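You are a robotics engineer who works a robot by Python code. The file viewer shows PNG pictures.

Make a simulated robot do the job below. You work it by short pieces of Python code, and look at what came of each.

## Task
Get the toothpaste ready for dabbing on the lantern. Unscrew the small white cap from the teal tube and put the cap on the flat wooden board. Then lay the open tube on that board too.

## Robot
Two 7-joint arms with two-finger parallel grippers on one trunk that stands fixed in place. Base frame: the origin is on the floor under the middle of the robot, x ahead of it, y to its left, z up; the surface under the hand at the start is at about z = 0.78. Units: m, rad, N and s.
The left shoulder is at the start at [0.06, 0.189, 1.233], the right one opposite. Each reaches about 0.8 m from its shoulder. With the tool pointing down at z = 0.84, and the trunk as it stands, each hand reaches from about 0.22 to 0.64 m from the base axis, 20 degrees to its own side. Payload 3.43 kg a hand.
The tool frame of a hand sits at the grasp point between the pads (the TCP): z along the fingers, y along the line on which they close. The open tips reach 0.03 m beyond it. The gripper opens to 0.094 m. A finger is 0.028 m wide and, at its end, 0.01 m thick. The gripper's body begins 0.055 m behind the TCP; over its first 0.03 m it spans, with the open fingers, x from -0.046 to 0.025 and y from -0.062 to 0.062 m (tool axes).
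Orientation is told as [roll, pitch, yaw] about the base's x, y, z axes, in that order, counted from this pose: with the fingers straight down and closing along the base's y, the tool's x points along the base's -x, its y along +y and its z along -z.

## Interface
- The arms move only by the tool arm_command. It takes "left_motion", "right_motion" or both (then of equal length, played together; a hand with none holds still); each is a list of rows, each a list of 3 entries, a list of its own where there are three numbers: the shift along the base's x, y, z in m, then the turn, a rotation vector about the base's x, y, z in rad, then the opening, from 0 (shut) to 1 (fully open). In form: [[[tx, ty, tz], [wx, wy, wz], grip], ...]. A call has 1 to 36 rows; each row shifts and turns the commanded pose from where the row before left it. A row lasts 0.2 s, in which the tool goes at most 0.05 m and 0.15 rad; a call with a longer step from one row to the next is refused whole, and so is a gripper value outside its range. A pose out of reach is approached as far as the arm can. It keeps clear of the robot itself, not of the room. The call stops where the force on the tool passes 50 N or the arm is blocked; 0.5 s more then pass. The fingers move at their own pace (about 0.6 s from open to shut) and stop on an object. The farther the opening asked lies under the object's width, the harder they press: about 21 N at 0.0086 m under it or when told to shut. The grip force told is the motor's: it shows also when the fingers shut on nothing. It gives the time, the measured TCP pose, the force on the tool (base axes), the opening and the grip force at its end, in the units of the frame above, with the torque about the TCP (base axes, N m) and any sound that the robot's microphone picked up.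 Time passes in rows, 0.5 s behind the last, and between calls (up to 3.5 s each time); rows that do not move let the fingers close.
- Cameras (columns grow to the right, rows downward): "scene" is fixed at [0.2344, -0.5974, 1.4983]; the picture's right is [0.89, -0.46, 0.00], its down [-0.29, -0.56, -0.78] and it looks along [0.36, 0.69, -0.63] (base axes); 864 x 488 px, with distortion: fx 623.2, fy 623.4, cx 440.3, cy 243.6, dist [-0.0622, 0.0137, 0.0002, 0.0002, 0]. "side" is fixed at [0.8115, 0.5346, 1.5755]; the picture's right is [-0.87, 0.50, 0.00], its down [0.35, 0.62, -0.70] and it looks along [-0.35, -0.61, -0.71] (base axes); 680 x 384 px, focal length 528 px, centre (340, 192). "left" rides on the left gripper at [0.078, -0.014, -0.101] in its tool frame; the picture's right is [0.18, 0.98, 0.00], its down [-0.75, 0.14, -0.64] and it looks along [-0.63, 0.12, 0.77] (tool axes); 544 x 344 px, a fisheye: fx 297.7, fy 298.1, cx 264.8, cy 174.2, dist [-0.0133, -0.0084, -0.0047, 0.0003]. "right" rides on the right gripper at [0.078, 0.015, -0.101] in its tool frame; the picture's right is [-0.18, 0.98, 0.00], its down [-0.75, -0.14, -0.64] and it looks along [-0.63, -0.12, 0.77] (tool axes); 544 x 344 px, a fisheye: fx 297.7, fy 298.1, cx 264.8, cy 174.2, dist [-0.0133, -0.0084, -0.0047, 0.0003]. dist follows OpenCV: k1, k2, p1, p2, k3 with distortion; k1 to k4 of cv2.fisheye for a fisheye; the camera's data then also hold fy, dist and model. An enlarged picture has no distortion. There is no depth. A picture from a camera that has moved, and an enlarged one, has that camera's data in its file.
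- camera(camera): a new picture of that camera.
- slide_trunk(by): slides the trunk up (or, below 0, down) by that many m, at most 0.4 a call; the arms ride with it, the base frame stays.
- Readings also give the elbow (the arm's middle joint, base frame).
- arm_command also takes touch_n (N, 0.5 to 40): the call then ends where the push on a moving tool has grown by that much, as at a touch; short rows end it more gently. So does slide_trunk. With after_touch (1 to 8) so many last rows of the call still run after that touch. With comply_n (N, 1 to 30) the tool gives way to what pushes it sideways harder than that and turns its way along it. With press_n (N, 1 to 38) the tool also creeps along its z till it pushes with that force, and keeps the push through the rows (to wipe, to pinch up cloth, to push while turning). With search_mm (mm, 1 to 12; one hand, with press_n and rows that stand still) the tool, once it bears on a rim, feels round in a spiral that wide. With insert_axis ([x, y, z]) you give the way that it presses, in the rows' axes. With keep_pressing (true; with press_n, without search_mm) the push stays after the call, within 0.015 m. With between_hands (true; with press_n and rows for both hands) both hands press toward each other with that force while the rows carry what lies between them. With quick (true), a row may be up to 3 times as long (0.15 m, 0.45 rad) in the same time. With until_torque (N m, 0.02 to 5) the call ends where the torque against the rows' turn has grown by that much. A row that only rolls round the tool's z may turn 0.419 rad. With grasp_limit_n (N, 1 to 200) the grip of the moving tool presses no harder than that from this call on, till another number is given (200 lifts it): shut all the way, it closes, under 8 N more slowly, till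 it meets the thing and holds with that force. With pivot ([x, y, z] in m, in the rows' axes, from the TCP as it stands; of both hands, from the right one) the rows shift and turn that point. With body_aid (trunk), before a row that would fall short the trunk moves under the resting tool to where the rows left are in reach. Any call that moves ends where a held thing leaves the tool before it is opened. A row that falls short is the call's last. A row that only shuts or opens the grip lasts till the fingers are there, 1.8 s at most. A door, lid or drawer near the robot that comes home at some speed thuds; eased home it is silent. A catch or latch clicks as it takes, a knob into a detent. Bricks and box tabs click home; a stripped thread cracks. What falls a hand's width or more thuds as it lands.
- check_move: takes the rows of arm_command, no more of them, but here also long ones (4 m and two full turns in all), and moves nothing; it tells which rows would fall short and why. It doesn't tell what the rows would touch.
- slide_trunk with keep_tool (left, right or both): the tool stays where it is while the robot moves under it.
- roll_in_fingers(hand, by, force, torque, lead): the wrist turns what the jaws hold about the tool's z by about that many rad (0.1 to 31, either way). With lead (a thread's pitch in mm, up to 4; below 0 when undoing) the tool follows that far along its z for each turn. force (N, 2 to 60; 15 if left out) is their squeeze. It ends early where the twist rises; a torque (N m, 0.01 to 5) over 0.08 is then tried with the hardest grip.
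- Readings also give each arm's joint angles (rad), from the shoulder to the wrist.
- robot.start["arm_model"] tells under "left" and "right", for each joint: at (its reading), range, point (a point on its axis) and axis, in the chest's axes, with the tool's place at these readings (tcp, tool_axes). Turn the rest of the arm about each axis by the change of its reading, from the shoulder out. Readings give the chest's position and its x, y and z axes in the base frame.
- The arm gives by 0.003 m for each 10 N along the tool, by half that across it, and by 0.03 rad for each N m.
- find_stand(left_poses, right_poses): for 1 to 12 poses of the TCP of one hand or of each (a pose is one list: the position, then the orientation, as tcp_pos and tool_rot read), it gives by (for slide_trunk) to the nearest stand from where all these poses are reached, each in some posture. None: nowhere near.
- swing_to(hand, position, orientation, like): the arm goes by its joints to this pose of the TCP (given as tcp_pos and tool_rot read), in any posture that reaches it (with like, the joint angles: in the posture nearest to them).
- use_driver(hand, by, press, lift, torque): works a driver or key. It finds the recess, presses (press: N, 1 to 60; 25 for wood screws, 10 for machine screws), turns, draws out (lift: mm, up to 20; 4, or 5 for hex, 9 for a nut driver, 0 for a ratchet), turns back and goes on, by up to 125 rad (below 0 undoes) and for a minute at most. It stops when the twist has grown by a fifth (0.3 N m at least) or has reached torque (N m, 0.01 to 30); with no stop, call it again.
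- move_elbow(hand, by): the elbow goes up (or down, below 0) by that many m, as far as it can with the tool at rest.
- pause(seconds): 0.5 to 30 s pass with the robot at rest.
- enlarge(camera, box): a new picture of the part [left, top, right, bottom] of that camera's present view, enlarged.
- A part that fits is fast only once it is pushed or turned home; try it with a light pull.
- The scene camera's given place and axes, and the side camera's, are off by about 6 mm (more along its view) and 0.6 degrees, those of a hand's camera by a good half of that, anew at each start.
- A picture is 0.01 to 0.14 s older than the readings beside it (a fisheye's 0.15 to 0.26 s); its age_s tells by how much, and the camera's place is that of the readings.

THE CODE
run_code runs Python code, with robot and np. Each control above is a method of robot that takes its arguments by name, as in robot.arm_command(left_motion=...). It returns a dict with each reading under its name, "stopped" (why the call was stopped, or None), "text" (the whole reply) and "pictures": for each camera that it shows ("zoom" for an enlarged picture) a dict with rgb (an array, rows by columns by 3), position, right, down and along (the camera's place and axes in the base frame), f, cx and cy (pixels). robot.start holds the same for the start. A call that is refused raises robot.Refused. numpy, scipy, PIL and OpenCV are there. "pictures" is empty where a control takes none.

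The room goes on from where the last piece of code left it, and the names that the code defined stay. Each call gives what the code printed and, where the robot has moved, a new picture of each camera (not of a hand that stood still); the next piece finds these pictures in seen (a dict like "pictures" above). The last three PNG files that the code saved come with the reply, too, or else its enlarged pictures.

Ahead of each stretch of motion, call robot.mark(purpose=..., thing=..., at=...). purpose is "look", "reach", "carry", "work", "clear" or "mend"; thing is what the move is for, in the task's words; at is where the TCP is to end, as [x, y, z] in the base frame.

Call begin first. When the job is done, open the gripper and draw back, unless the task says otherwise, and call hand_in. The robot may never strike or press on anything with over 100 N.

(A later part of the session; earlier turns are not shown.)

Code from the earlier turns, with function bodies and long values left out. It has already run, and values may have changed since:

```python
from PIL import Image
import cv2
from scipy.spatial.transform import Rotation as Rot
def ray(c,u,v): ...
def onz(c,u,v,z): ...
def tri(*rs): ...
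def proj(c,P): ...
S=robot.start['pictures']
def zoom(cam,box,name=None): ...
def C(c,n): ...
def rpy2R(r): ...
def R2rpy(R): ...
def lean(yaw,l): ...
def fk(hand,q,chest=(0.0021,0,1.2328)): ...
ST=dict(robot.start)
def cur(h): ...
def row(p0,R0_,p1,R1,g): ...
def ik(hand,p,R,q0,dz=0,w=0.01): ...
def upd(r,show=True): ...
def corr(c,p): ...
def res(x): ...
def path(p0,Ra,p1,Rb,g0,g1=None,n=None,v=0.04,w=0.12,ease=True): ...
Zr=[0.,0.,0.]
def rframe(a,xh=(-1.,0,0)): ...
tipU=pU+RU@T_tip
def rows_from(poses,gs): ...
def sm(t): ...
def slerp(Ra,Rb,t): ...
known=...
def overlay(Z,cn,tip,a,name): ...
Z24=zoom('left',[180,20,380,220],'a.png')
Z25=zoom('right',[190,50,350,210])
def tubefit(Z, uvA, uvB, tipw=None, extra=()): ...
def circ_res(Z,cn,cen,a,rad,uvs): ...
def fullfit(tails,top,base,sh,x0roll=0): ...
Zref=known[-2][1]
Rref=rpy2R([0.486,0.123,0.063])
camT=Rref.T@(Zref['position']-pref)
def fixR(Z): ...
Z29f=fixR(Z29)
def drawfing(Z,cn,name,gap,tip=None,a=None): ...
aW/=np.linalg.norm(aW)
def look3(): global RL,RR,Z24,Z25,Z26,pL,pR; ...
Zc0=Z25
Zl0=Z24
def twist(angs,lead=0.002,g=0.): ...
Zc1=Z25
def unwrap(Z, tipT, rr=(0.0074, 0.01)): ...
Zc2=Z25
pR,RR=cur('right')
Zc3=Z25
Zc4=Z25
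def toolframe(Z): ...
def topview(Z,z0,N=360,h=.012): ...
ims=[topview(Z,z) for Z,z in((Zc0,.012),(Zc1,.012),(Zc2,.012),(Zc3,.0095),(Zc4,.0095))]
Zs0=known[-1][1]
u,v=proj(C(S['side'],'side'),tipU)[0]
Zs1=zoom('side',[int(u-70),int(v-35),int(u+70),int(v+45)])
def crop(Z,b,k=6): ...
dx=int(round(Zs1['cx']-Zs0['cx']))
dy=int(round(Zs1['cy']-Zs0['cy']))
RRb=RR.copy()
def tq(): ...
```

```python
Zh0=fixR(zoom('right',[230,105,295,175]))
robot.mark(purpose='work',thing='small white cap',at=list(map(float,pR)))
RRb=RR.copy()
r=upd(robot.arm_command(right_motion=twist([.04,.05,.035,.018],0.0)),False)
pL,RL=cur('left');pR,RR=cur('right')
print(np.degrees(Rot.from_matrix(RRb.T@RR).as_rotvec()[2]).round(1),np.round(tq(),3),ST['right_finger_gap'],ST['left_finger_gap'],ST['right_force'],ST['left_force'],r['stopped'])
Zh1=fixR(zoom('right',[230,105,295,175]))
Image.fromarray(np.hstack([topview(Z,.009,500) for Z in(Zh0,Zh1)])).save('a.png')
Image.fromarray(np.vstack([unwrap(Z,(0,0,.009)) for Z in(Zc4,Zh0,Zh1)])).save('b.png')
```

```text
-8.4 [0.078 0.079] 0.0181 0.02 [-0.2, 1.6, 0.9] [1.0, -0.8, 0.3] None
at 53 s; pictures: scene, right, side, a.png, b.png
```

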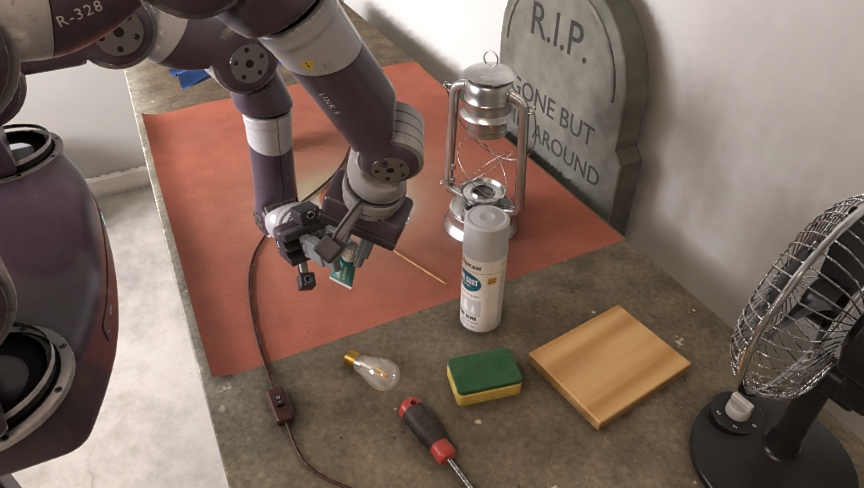

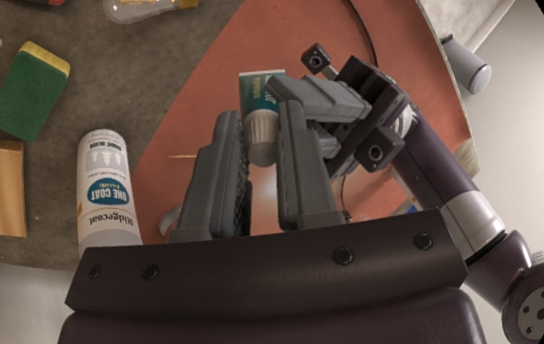

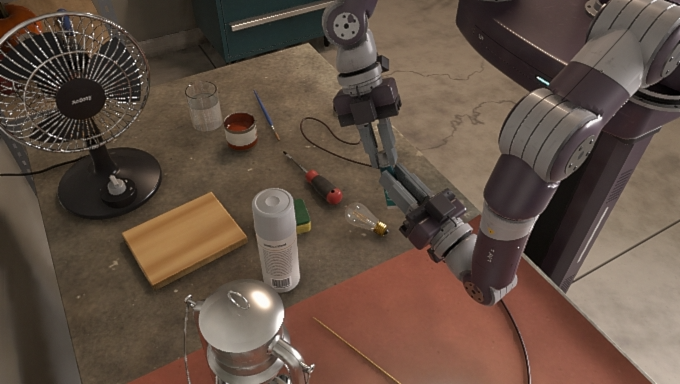

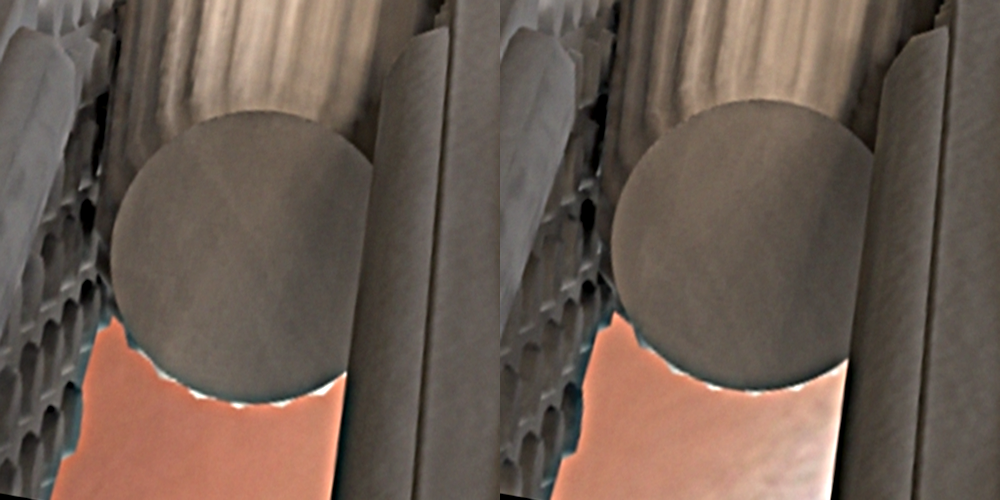

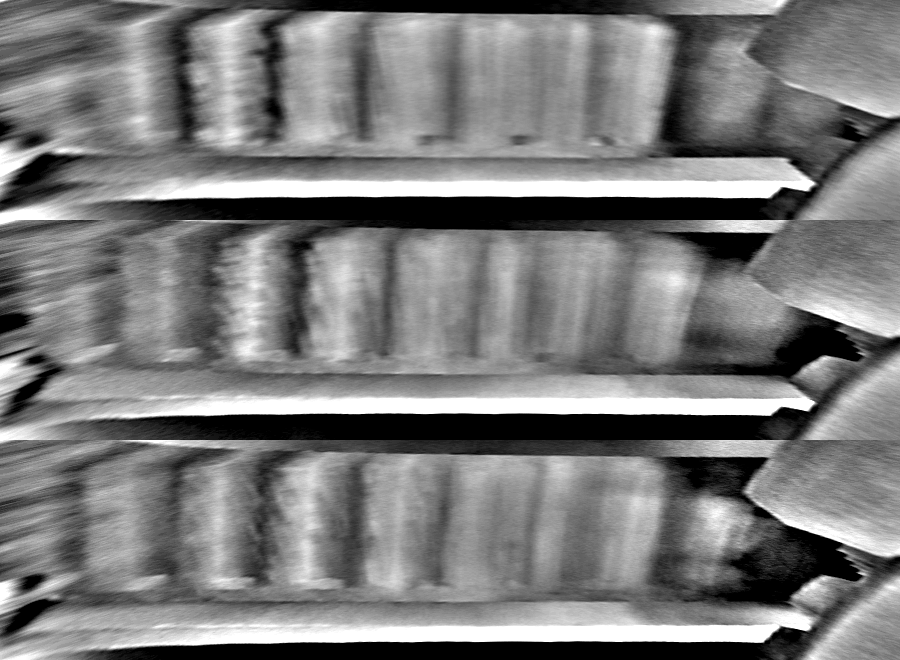

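```python
robot.mark(purpose='work',thing='small white cap',at=list(map(float,pR)))
r=upd(robot.roll_in_fingers(hand='right',by=-1.0,force=60,torque=0.6,lead=-2))
look3()
```

```text
time: 56.1
left_tcp_pos: [0.4124, 0.0473, 0.9611]
left_tool_rot: [3.132, -1.312, 1.757]
left_force: [-0.6, -0.8, -0.9]
left_mean force: [-0.02, -0.25, 0.08]
left_ft_torque: [0.0, -0.03, 0.0]
left_finger_gap: 0.02
left_grip_force: 20.3
left_joint angles: [0.169, 1.421, 0.412, 1.368, -1.58, -1.829, -0.066]
left_elbow: [0.3584, 0.24, 1.1824]
right_tcp_pos: [0.4231, -0.0039, 1.0084]
right_tool_rot: [-0.029, -0.456, 1.877]
right_force: [0.1, -0.3, -0.3]
right_mean force: [-0.01, 0.19, -0.17]
right_ft_torque: [0.01, -0.02, 0.01]
right_finger_gap: 0.029
right_grip_force: 0.1
right_joint angles: [-0.25, 0.333, 0.922, 1.295, 0.73, 0.724, -2.21]
right_elbow: [0.2635, -0.1384, 1.3958]
trunk travel left (down, up): [-0.805, 0.185]
chest position: [0.0019, 0.0002, 1.2328]
chest axes: [[1.0, 0.0, -0.002], [0.0, 1.0, -0.0004], [0.002, 0.0004, 1.0]]
fingers rolled: -0.995
strokes: 1
tq 0.01284935968752222 0.01860834084470146
at 56 s; pictures: scene, right, side, a.png, b.png, c.png
```

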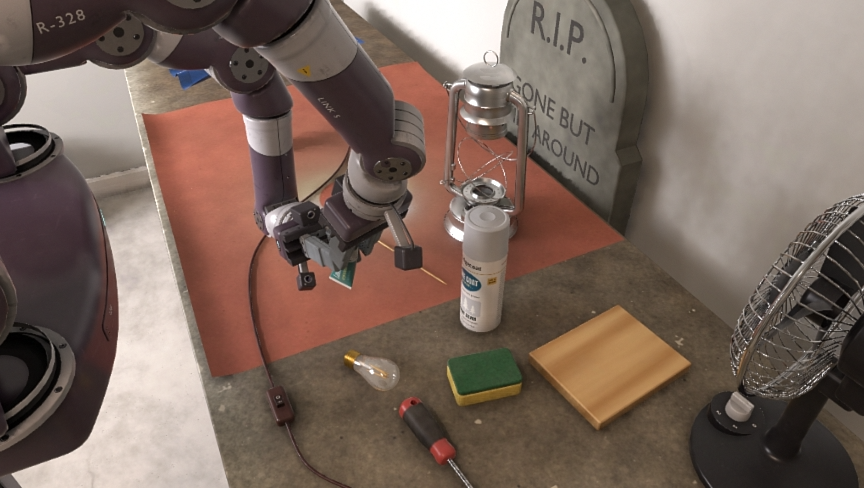

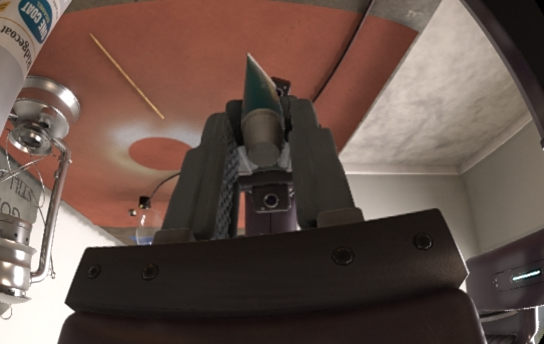

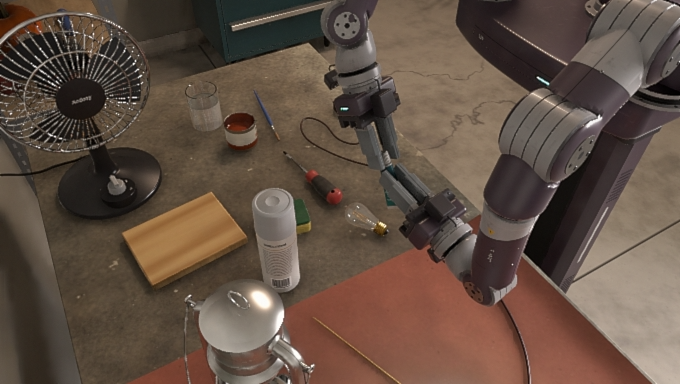

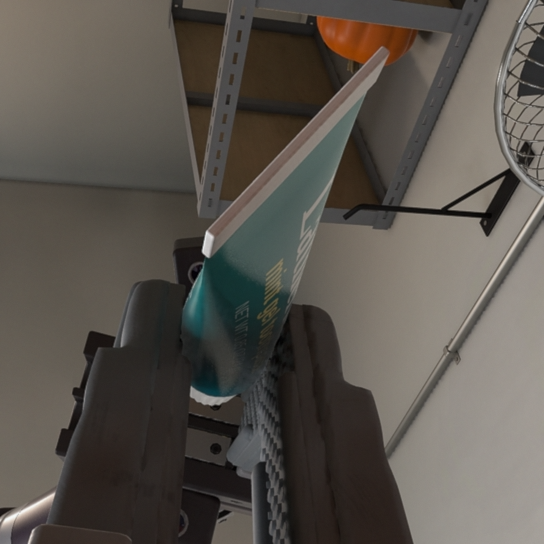

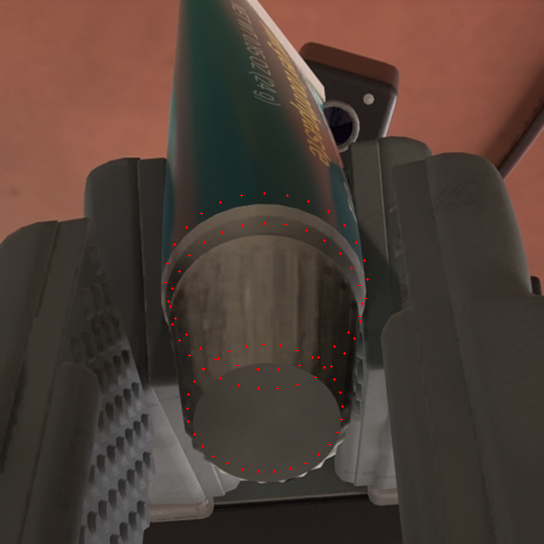

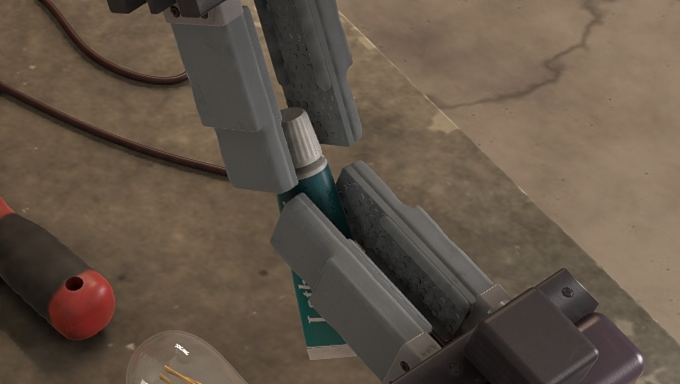

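```python
Zs2=zoom('side',[int(u-70),int(v-35),int(u+70),int(v+45)])
Image.fromarray(np.hstack([crop(Zs0,(305,150,400,260)),crop(Zs2,(305,150,400,260))])).save('a.png')
Image.fromarray(np.clip(2.0*np.hstack([crop(Zl0,(180,370,250,420),8),crop(Z24,(180,370,250,420),8)]),0,255).astype(np.uint8)).save('b.png')
```

```text
at 56 s; pictures: a.png, b.png
```

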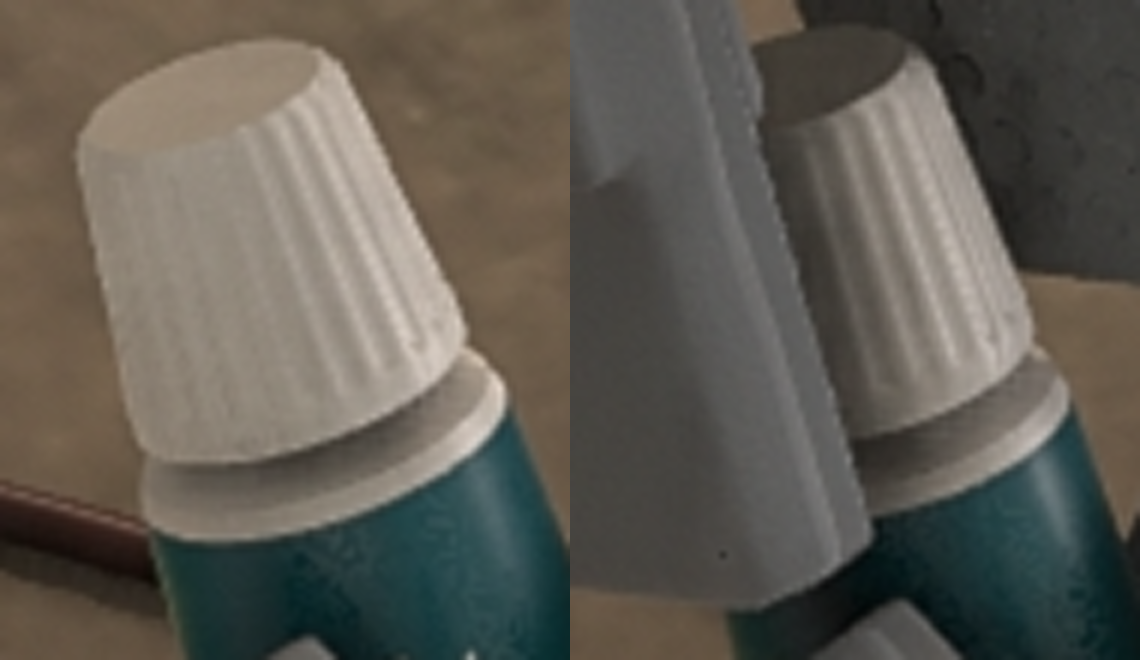

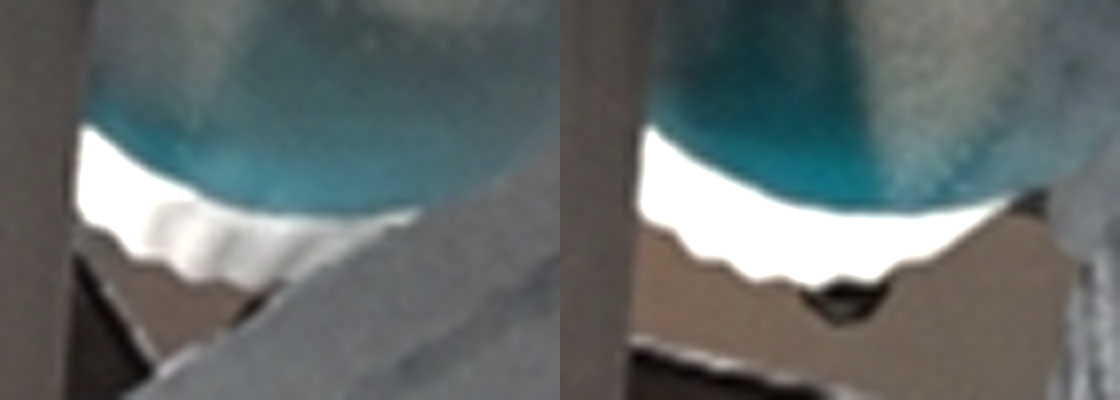

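```python
tipW=pR+RR@[0,0,0.0102]
t,Rt=tubefit(Z24,(206,234),(384,47),tipW)
T_tail=t.copy();T_ax=Rt[:,0].copy();T_tip=t+0.1096*T_ax
print(T_tip,T_ax)
def axdir(az,el): az,el=np.radians([az,el]);return np.array([np.cos(el)*np.cos(az),np.cos(el)*np.sin(az),np.sin(el)])
def leftpose(tip,a,roll):
    w=np.array([0,1.,0]);w-=T_ax*(w@T_ax);w/=np.linalg.norm(w);Bt=np.c_[T_ax,w,np.cross(T_ax,w)]
    h=np.cross([0,0,1.],a);h/=np.linalg.norm(h);Bw=np.c_[a,h,np.cross(a,h)]
    R=Rot.from_rotvec(a*np.radians(roll)).as_matrix()@Bw@Bt.T
    return tip-R@T_tip,R
ZT=0.7793
print('mat edge',onz(C(S['scene'],'scene'),420,312,ZT),onz(C(S['scene'],'scene'),300,350,ZT),'bulb',onz(C(S['scene'],'scene'),347,357,.79),onz(C(S['scene'],'scene'),385,375,.805))
aT=axdir(-70,-10);tipT=np.array([0.475,0.04,ZT+0.009+0.004])
q=np.array(ST['left_joint angles'])
for ro in(15,0,-15):
    p,R=leftpose(tipT,aT,ro);q,e=ik('left',p,R,q)
    low=min((p+R@[x,y,.03])[2] for x in(-.014,.014) for y in(-.021,.021))
    print(ro,p,R[:,2],q,round(e,4),'finger clearance',low-ZT-0.004)
xr=axdir(-70,-14);yr=np.cross([0,0,-1.],xr);yr/=np.linalg.norm(yr);RP_=np.c_[xr,yr,np.cross(xr,yr)]
print(RP_)
up=np.cross(aT,np.cross([0,0,1.],aT));up/=np.linalg.norm(up)
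pPress=tipT+up*0.009+xr*0.008-RP_[:,2]*0.03
pPre=pPress-RP_[:,2]*0.025
print(pPress,ik('right',pPress,RP_,ST['right_joint angles']))
pT,RT=leftpose(tipT,aT,15)
n=24;LP=[];RP=[];gs=[]
for t_ in np.linspace(0,1,n+1):
    u_=sm((t_-.12)/.88);tp=tipW+(tipT-tipW)*u_;R=slerp(RL,RT,u_)
    LP.append((tp-R@T_tip+(1-u_)*(pL+RL@T_tip-tipW),R))
    v_=sm((t_-.15)/.85);b=pR-RR[:,2]*0.05*sm(t_/.2)
    RP.append((b+(pPre-b)*v_+np.array([0,-.02,.02])*np.sin(np.pi*v_),slerp(RR,RP_,v_)));gs.append(0.31 if t_<.3 else 0.)
lm=rows_from(LP,[0]*(n+1));rm=rows_from(RP,gs)
print([round(np.linalg.norm((a[0]+a[1]@T_tip)-(b[0]+b[1]@[0,0,.03])),3) for a,b in zip(LP,RP)])
print([round((p+R@[.085,-.014,-.11])[2],3) for p,R in LP])
print(robot.check_move(left_motion=lm,right_motion=rm)['text'])
p2,R2=leftpose(tipT,aT,-15)
print(robot.check_move(left_motion=lm+[[Zr,Zr,0]]+[row(pT,RT,p2,R2,0)],right_motion=rm+[row(pPre,RP_,pPress,RP_,0),[Zr,Zr,0]])['text'])
```

```text
cost 0.52 tail [ 0.0576 -0.0024 -0.0153] axis [-0.7569  0.0333  0.6527] rot(roll,pitch,yaw) deg [-56.7462  -2.237   -1.5664] grip pt [ 0.0122 -0.0004  0.0239]
[-0.0253  0.0012  0.0563] [-0.7569  0.0333  0.6527]
mat edge [0.5385 0.058  0.7793] [0.3392 0.0658 0.7793] bulb [0.3962 0.0117 0.79  ] [ 0.4292 -0.0564  0.805 ]
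15 [0.4519 0.0856 0.827 ] [ 0.3405 -0.4239 -0.8393] [-0.0496  1.1285  0.4134  1.6543 -0.7857 -0.6124 -0.5465] 0.0 finger clearance 0.00650735987355722
0 [0.4583 0.0878 0.8277] [ 0.1544 -0.4879 -0.8591] [-0.002   1.1382  0.4073  1.4887 -1.4434 -0.5139  0.2205] 0.0 finger clearance 0.011328101834180874
-15 [0.4646 0.0902 0.8266] [-0.0272 -0.5598 -0.8282] [ 0.0401  1.2097  0.4027  1.2606 -2.018  -0.6676  0.9248] 0.0 finger clearance 0.00608169412467419
[[ 0.3319 -0.9397 -0.0827]
 [-0.9118 -0.342   0.2273]
 [-0.2419 -0.     -0.9703]]
[0.4807 0.0244 0.8283] (array([-0.3643,  1.0672,  0.9101,  0.4807,  0.3776,  0.7157, -1.846 ]), np.float64(4.259134346708286e-06))
[np.float64(0.021), np.float64(0.015), np.float64(0.002), np.float64(0.014), np.float64(0.027), np.float64(0.034), np.float64(0.037), np.float64(0.041), np.float64(0.045), np.float64(0.05), np.float64(0.055), np.float64(0.059), np.float64(0.062), np.float64(0.064), np.float64(0.064), np.float64(0.063), np.float64(0.06), np.float64(0.057), np.float64(0.052), np.float64(0.048), np.float64(0.044), np.float64(0.04), np.float64(0.037), np.float64(0.035), np.float64(0.035)]
[np.float64(0.851), np.float64(0.851), np.float64(0.851), np.float64(0.851), np.float64(0.85), np.float64(0.85), np.float64(0.849), np.float64(0.848), np.float64(0.848), np.float64(0.848), np.float64(0.849), np.float64(0.85), np.float64(0.852), np.float64(0.855), np.float64(0.858), np.float64(0.861), np.float64(0.864), np.float64(0.867), np.float64(0.87), np.float64(0.871), np.float64(0.873), np.float64(0.874), np.float64(0.874), np.float64(0.875), np.float64(0.875)]
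every row is in reach
every row is in reach
at 56 s; pictures: scene, side
```

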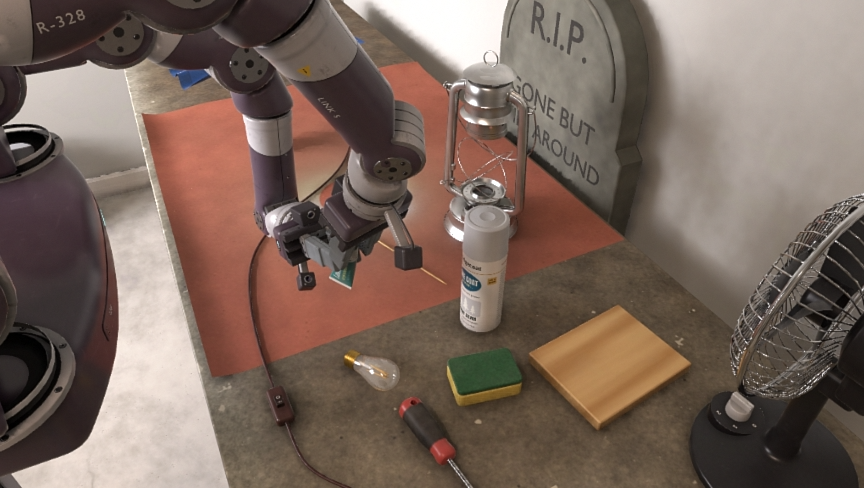

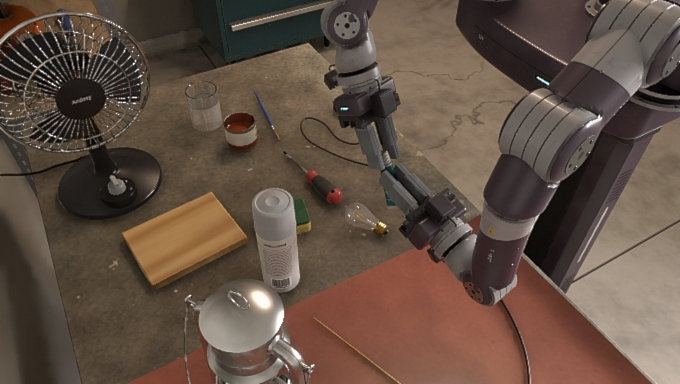

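```python
robot.mark(purpose='mend',thing='small white cap (too tight for the pinch)',at=list(map(float,pT)))
r=upd(robot.arm_command(left_motion=lm,right_motion=rm))
def look4():
    global pL,RL,pR,RR,Za,Zb,Zc,Zd
    pL,RL=cur('left');pR,RR=cur('right')
    tp=pL+RL@T_tip
    Zd=zoom('left',[180,10,380,210])
    Za=fixR(zoom('right',[200,50,340,190],'a.png'))
    u,v=proj(C(S['side'],'side'),tipT)[0];Zb=zoom('side',[int(u-50),int(v-35),int(u+80),int(v+55)],'b.png')
    u,v=proj(C(S['scene'],'scene'),tipT)[0];Zc=zoom('scene',[int(u-70),int(v-50),int(u+50),int(v+25)],'c.png')
    for Z,cn in((Za,'right'),(Zb,'side'),(Zc,'scene')):print(cn,proj(C(Z,cn),tp))
look4()
```

```text
time: 61.2
left_tcp_pos: [0.4513, 0.0862, 0.8287]
left_tool_rot: [0.285, -0.502, -1.448]
left_force: [-0.7, 0.5, -0.7]
left_ft_torque: [0.01, 0.0, -0.01]
left_finger_gap: 0.0197
left_grip_force: 19.8
left_joint angles: [-0.051, 1.037, 0.572, 1.564, -0.81, -0.593, -0.52]
left_elbow: [0.3538, 0.1738, 1.2729]
right_tcp_pos: [0.4815, 0.0205, 0.853]
right_tool_rot: [-0.002, -0.247, 1.926]
right_force: [0.9, -0.3, -0.1]
right_ft_torque: [0.04, 0.0, 0.01]
right_finger_gap: 0.0001
right_grip_force: 16.1
right_joint angles: [-0.354, 1.014, 0.7, 0.845, 0.431, 0.625, -1.929]
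right_elbow: [0.3283, -0.0896, 1.2575]
left joints allow a turn about the tool's z of: [3.142, -3.491]
right joints allow a turn about the tool's z of: [4.887, -1.047]
trunk travel left (down, up): [-0.805, 0.185]
chest position: [0.0024, 0.0001, 1.2328]
chest axes: [[1.0, 0.0, -0.0024], [0.0, 1.0, -0.0004], [0.0024, 0.0004, 1.0]]
right [[255.9908 257.9572]]
side [[282.6322 149.3531]]
scene [[493.1121 320.1382]]
at 61 s; pictures: scene, right, left, side, a.png, b.png, c.png
```

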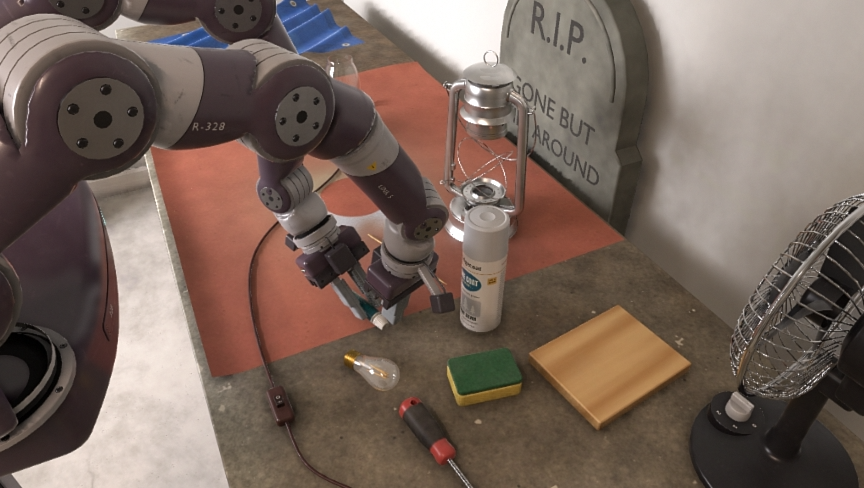

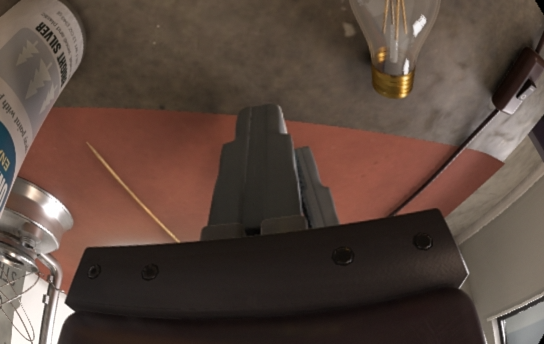

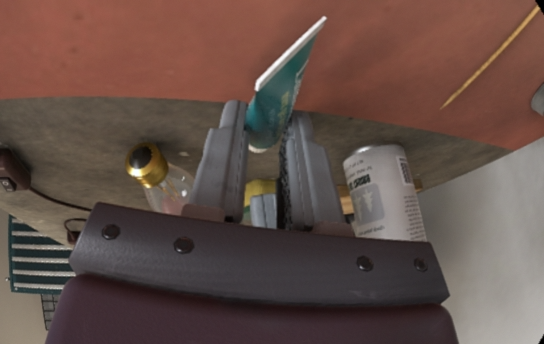

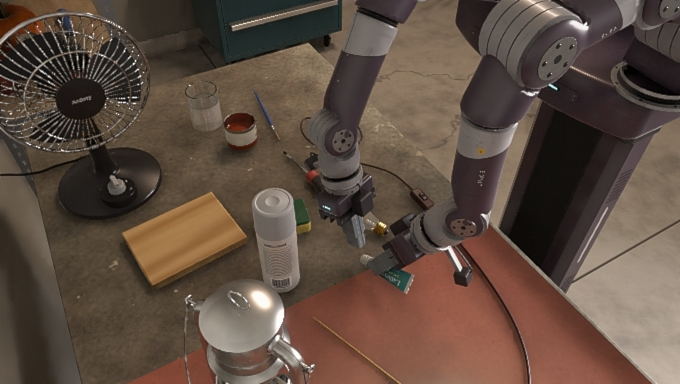

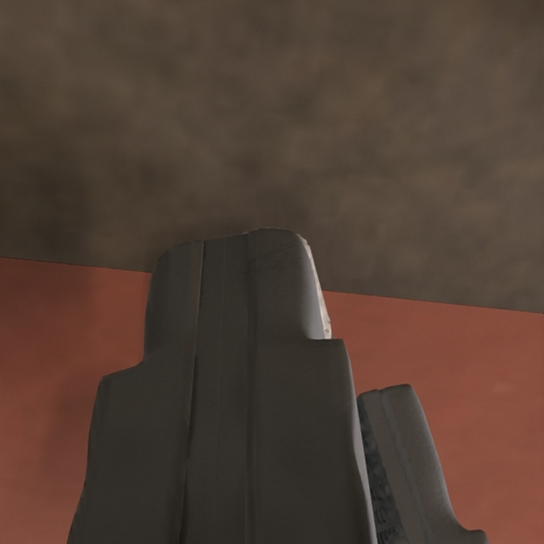

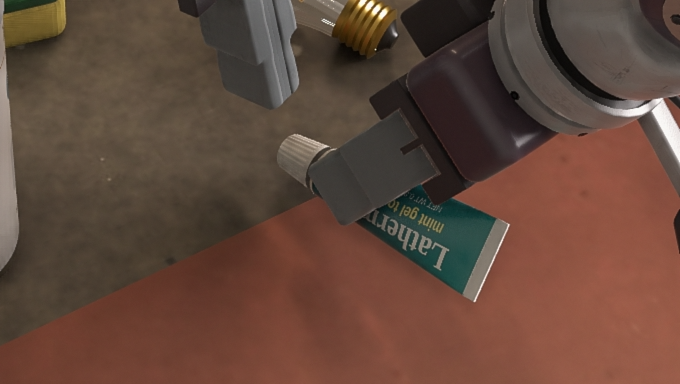

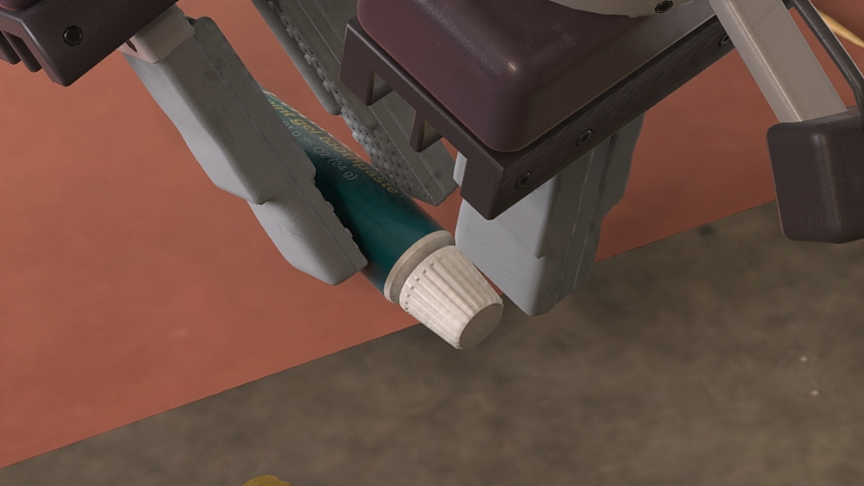

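```python
tp=tri(ray(C(Zc,'scene'),481,326),ray(C(Zb,'side'),287,149));print(tp,pL+RL@T_tip,'in R',RR.T@(tp[0]-pR))
Image.fromarray(Zd['rgb']).save('a.png')
drawfing(Zb,'side','b.png',0.0);drawfing(Zc,'scene','c.png',0.0)
for Z,cn,nm in((Zb,'side','b.png'),(Zc,'scene','c.png')):
    Zt=dict(Z);Zt['rgb']=np.array(Image.open(nm));overlay(Zt,cn,tp[0],RL@T_ax,nm)
print(proj(C(Za,'right'),np.array([tp[0],tp[0]-RL@T_ax*.0185+RR[:,1]*.0102])))
```

```text
(array([0.4714, 0.0408, 0.7928]), [np.float64(0.00045604689875244203), np.float64(0.0004560468987524598)]) [0.474  0.0406 0.7938] in R [-0.0072  0.0025  0.0639]
[[271.0969 256.3277]
 [343.9797 335.8663]]
at 61 s; pictures: a.png, b.png, c.png
```

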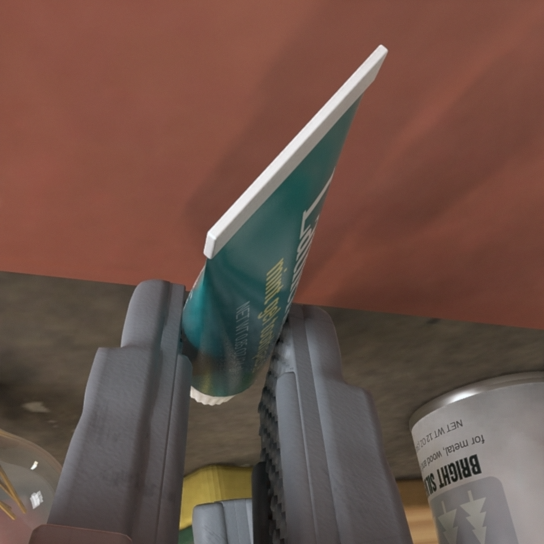

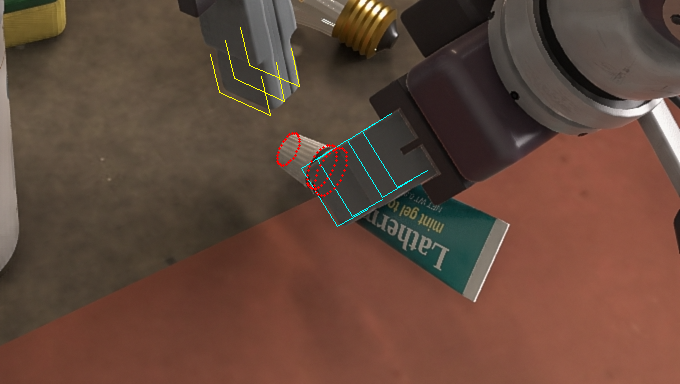

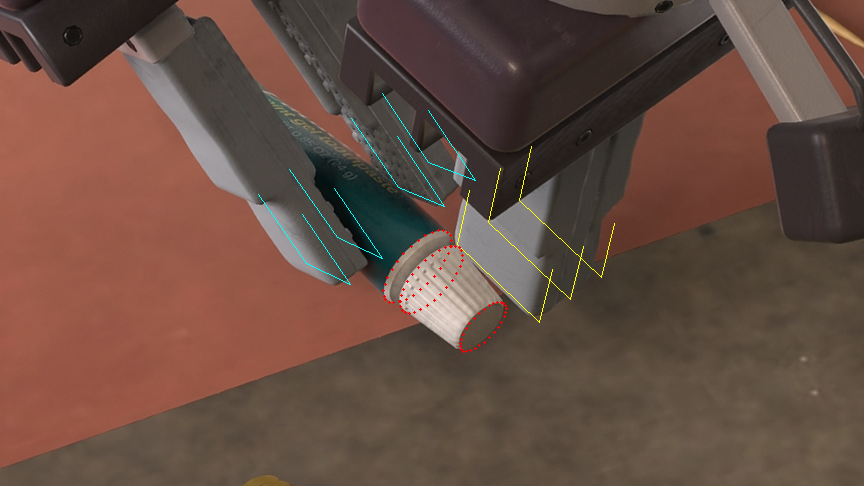

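```python
robot.mark(purpose='work',thing='small white cap (hold it down)',at=list(map(float,pR+RR[:,2]*0.03)))
n=5
r=upd(robot.arm_command(left_motion=path(pL,RL,pL+[0,0,-0.0045],RL,0,n=n),right_motion=path(pR,RR,pR+RR@[0.0007,0.0005,0.024],RR,0,n=n)),False)
print(ST['left_force'],ST['right_force'],ST['left_tcp_pos'],ST['right_tcp_pos'])
r=upd(robot.arm_command(right_motion=[[list(map(float,RR[:,2]*0.0016)),Zr,0.]]*9,touch_n=10))
look4()
```

```text
[-0.9, 0.1, -1.4] [-0.5, 0.6, 0.5] [0.4524, 0.0846, 0.8232] [0.4804, 0.0232, 0.8311]
time: 64.8
left_tcp_pos: [0.4511, 0.0856, 0.8217]
left_tool_rot: [0.284, -0.495, -1.444]
left_force: [-0.5, 0.3, -0.6]
left_ft_torque: [0.06, 0.01, 0.03]
left_finger_gap: 0.0197
left_grip_force: 20.3
left_joint angles: [-0.056, 1.052, 0.572, 1.548, -0.799, -0.588, -0.524]
left_elbow: [0.3564, 0.1709, 1.2685]
right_tcp_pos: [0.4802, 0.0267, 0.8228]
right_tool_rot: [-0.002, -0.247, 1.926]
right_force: [0.9, -0.6, 1.6]
right_ft_torque: [-0.03, -0.01, -0.02]
right_finger_gap: 0.0001
right_grip_force: 16.2
right_joint angles: [-0.367, 1.126, 0.672, 0.775, 0.442, 0.609, -1.929]
right_elbow: [0.3301, -0.0838, 1.2312]
right joints allow a turn about the tool's z of: [5.061, -1.047]
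trunk travel left (down, up): [-0.805, 0.185]
chest position: [0.0023, 0.0, 1.2327]
chest axes: [[1.0, 0.0, -0.0023], [0.0, 1.0, -0.0004], [0.0023, 0.0004, 1.0]]
stopped in row 9 (right hand): the force on the tool changed by as much as was asked; the commanded pose now lies on the row's line, as far along as the tool got
right [[262.3312 328.4141]]
side [[281.9006 159.1   ]]
scene [[494.5565 342.2292]]
at 65 s; pictures: scene, right, left, side, a.png, b.png, c.png
```

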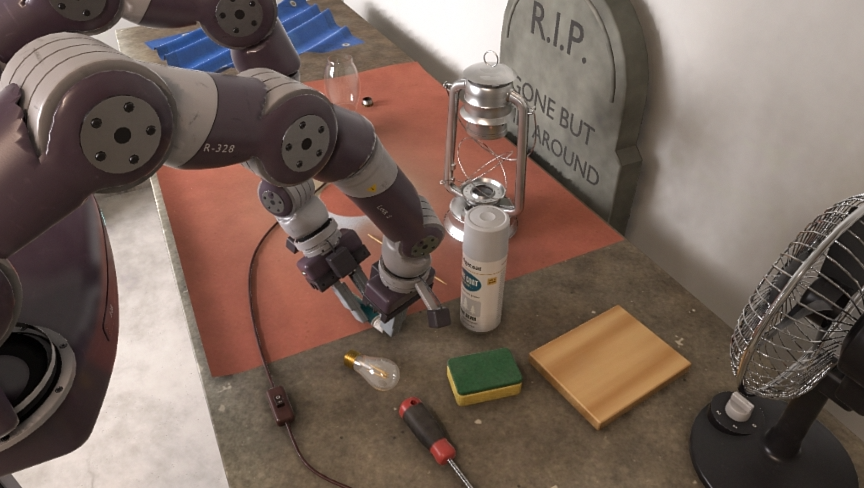

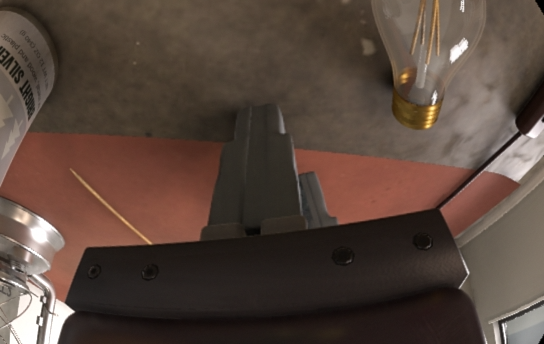

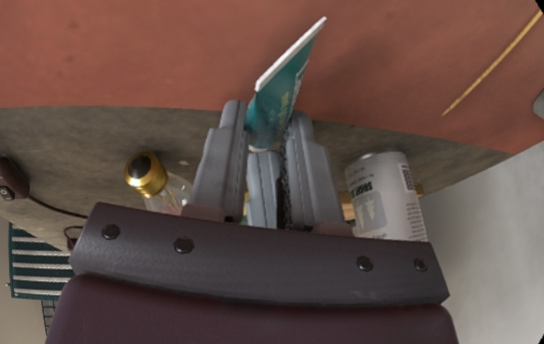

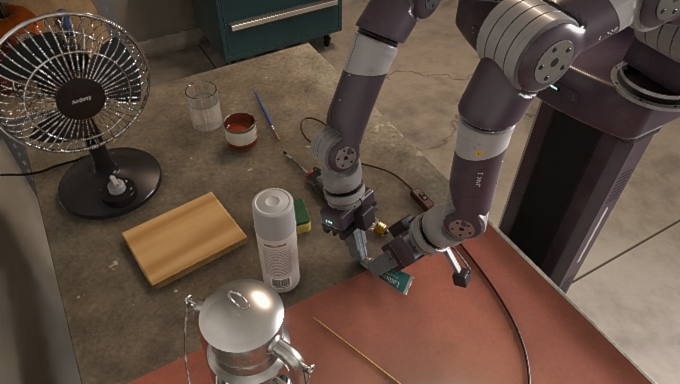

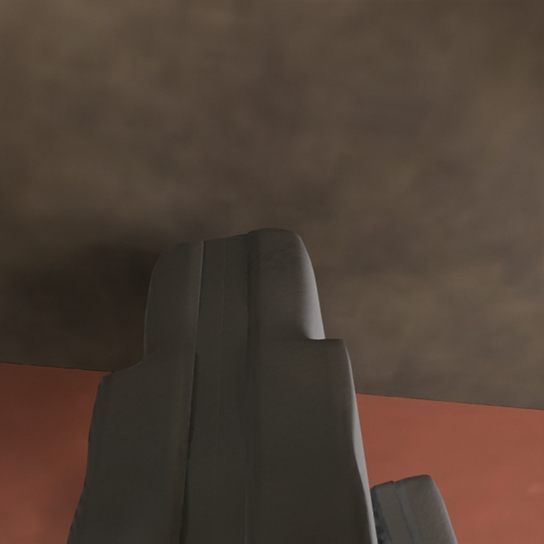

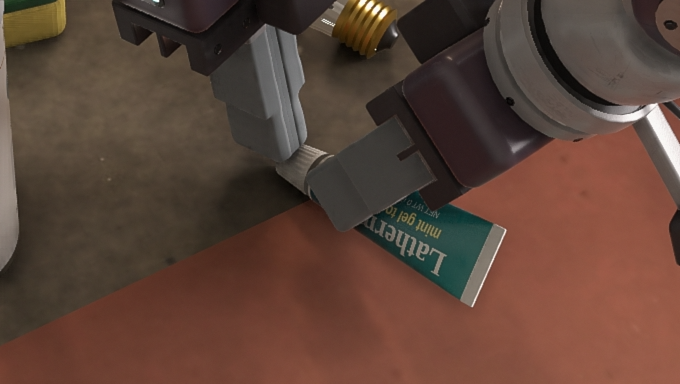

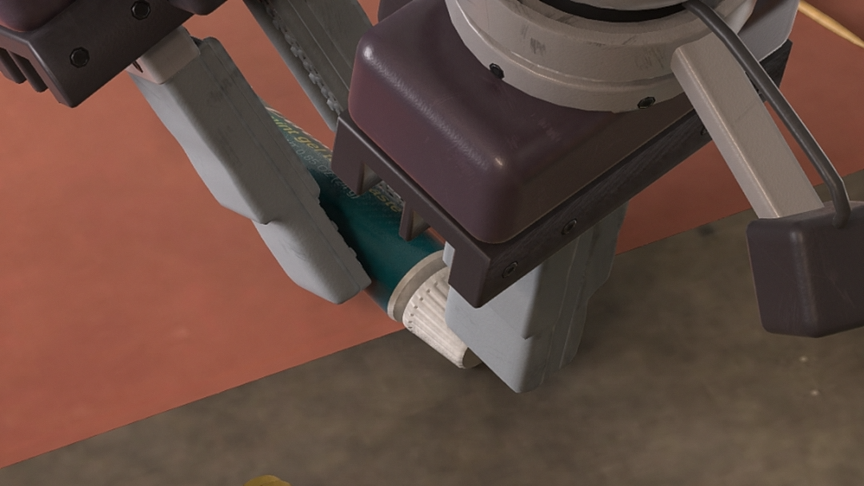

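```python
tp=pL+RL@T_tip;print('tip in R',RR.T@(tp-pR),tp)
xr=axdir(-70,-22);yr=np.cross([0,0,-1.],xr);yr/=np.linalg.norm(yr);RP2=np.c_[xr,yr,np.cross(xr,yr)]
cT=np.array([-0.006,0,0.03]);cW=pR+RR@cT
p2=cW-RP2@(cT+[0.001,0,0])+[0,0,-0.0003]
ins=-axdir(-70,79)
robot.mark(purpose='work',thing='small white cap (hold it down)',at=list(map(float,p2)))
r=upd(robot.arm_command(right_motion=path(pR,RR,p2,RP2,0,n=3)),False);print(ST['right_force'])
r=upd(robot.arm_command(right_motion=[[Zr,Zr,0.]]*8,press_n=38,insert_axis=list(map(float,ins)),keep_pressing=True))
look4()
```

```text
tip in R [-0.0056  0.0012  0.0389] [0.4739 0.0403 0.7865]
[-0.4, -0.1, 0.2]
time: 67.7
left_tcp_pos: [0.4498, 0.0843, 0.8231]
left_tool_rot: [0.289, -0.493, -1.441]
left_force: [3.2, 2.4, -2.6]
left_mean force: [2.95, 2.16, -1.94]
left_ft_torque: [0.21, -0.03, 0.16]
left_finger_gap: 0.0197
left_grip_force: 19.7
left_joint angles: [-0.058, 1.058, 0.571, 1.539, -0.792, -0.583, -0.524]
left_elbow: [0.3518, 0.1713, 1.2687]
right_tcp_pos: [0.4803, 0.0243, 0.8203]
right_tool_rot: [0.004, -0.394, 1.922]
right_force: [-6.9, -9.4, 39.0]
right_mean force: [-5.04, -7.32, 30.5]
right_still pressing with: 38
right_ft_torque: [0.3, 0.46, 0.2]
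right_finger_gap: 0.0001
right_grip_force: 16.5
right_joint angles: [-0.302, 1.19, 0.668, 0.691, 0.621, 0.717, -2.119]
right_elbow: [0.337, -0.1018, 1.2156]
right joints allow a turn about the tool's z of: [5.236, -0.873]
trunk travel left (down, up): [-0.805, 0.185]
chest position: [-0.0012, -0.0015, 1.2334]
chest axes: [[1.0, 0.0, 0.0011], [0.0, 1.0, 0.0009], [-0.0011, -0.0009, 1.0]]
right [[261.272 320.952]]
side [[282.4967 154.5992]]
scene [[492.5994 342.4463]]
at 68 s; pictures: scene, right, side, a.png, b.png, c.png
```

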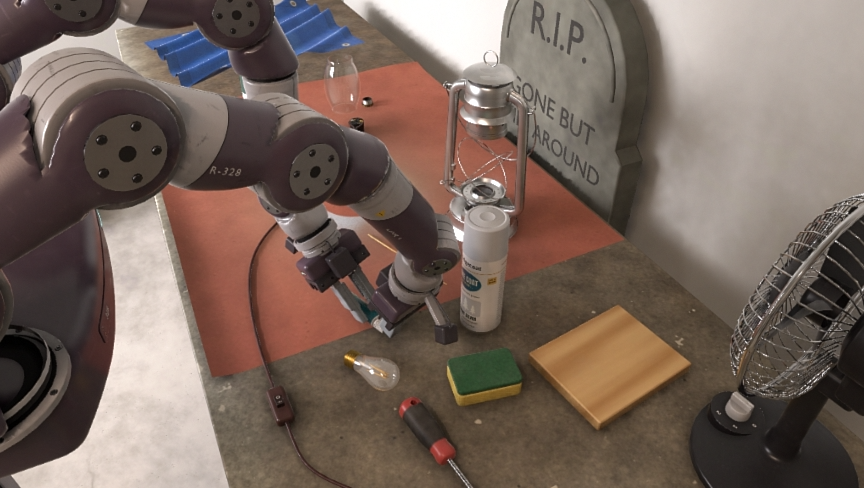

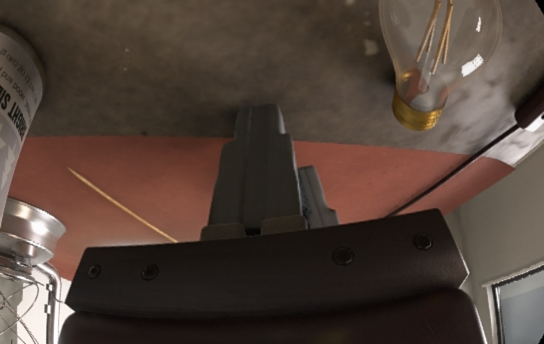

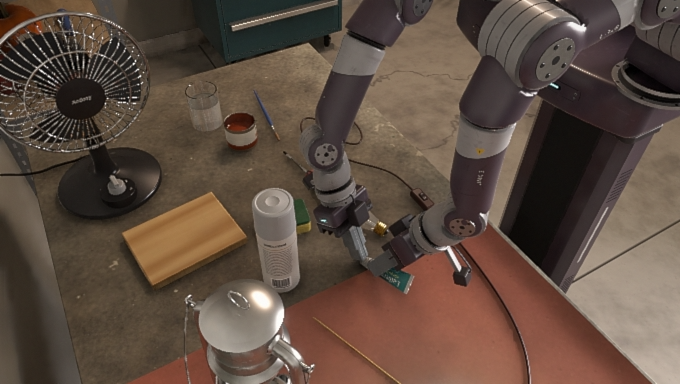

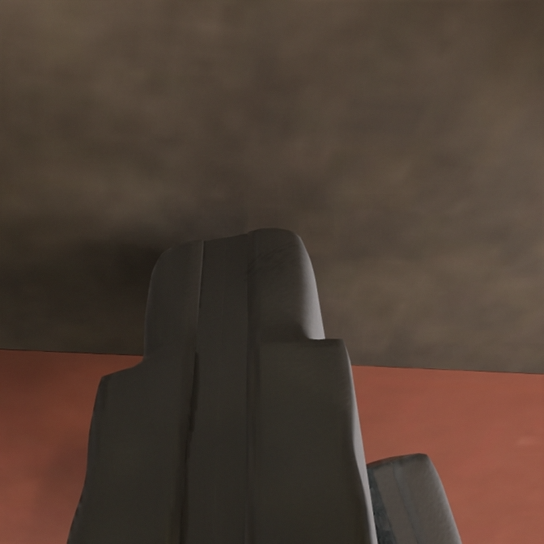

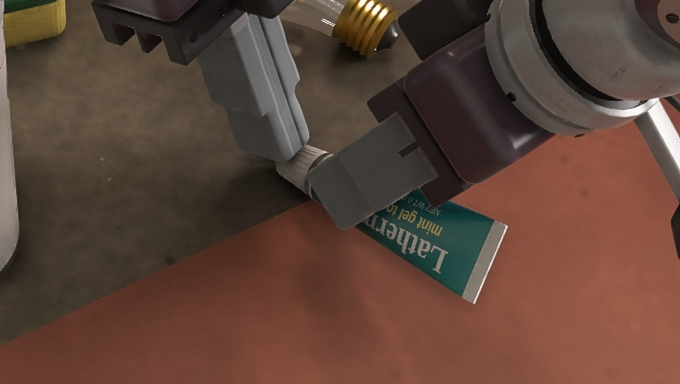

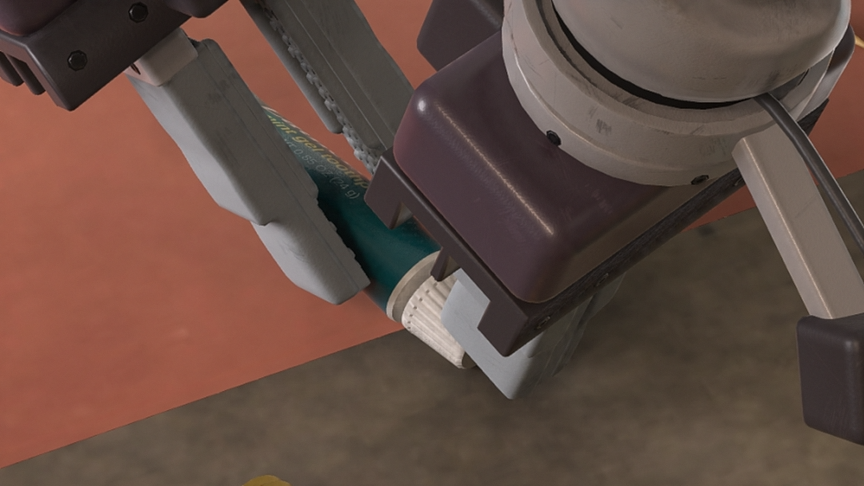

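```python
def look5():
    global pL,RL,pR,RR,Zb,Zc,Zd
    pL,RL=cur('left');pR,RR=cur('right')
    Zd=zoom('left',[180,10,380,210],'a.png')
    Zb=zoom('side',[345,240,425,300],'b.png')
    Zc=zoom('scene',[355,305,405,337],'c.png')
def axtq():
    p,R=cur('left');a=R@T_ax;o=p+R@T_tip
    F=np.array(ST['left_force']);T=np.array(ST['left_ft_torque'])+np.cross(p-o,F)
    h=np.cross([0,0,1.],a);h/=np.linalg.norm(h)
    return 'T %.3f  Fl(ax,lat,z) %s  Fr %s gap %.4f'%(T@a,np.round([F@a,F@h,F[2]],1),np.round([np.array(ST['right_force'])@a,np.array(ST['right_force'])@h,ST['right_force'][2]],1),ST['left_finger_gap'])
def lroll(degs):
    p,R=cur('left');a=R@T_ax
    return upd(robot.arm_command(left_motion=[[Zr,list(map(float,a*np.radians(d))),0.] for d in degs],pivot=list(map(float,R@T_tip))),False)
look5();Zb0,Zc0_,Zd0=Zb,Zc,Zd
print(axtq())
robot.mark(purpose='work',thing='teal tube (turn it against the pinned cap)',at=list(map(float,pL)))
for k in range(2):
    r=lroll([-1.5,-2.5,-1.5,-.5]);print(axtq(),r['stopped'],r.get('right_still pressing with'))
look5()
Image.fromarray(np.hstack([Zd0['rgb'],Zd['rgb']])).save('a.png')
Image.fromarray(np.vstack([Zb0['rgb'],Zb['rgb']])).save('b.png')
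Image.fromarray(np.vstack([Zc0_['rgb'],Zc['rgb']])).save('c.png')
```

```text
T -0.010  Fl(ax,lat,z) [-0.6  3.8 -2.6]  Fr [-0.9 -9.7 39. ] gap 0.0197
T 0.019  Fl(ax,lat,z) [-0.7  3.5 -0.3]  Fr [-0.  -5.4 37.2] gap 0.0197 None 38
T -0.010  Fl(ax,lat,z) [-2.7  4.3 -1.1]  Fr [-1.  -3.4 36. ] gap 0.0197 None 38
at 70 s; pictures: scene, left, side, a.png, b.png, c.png
```

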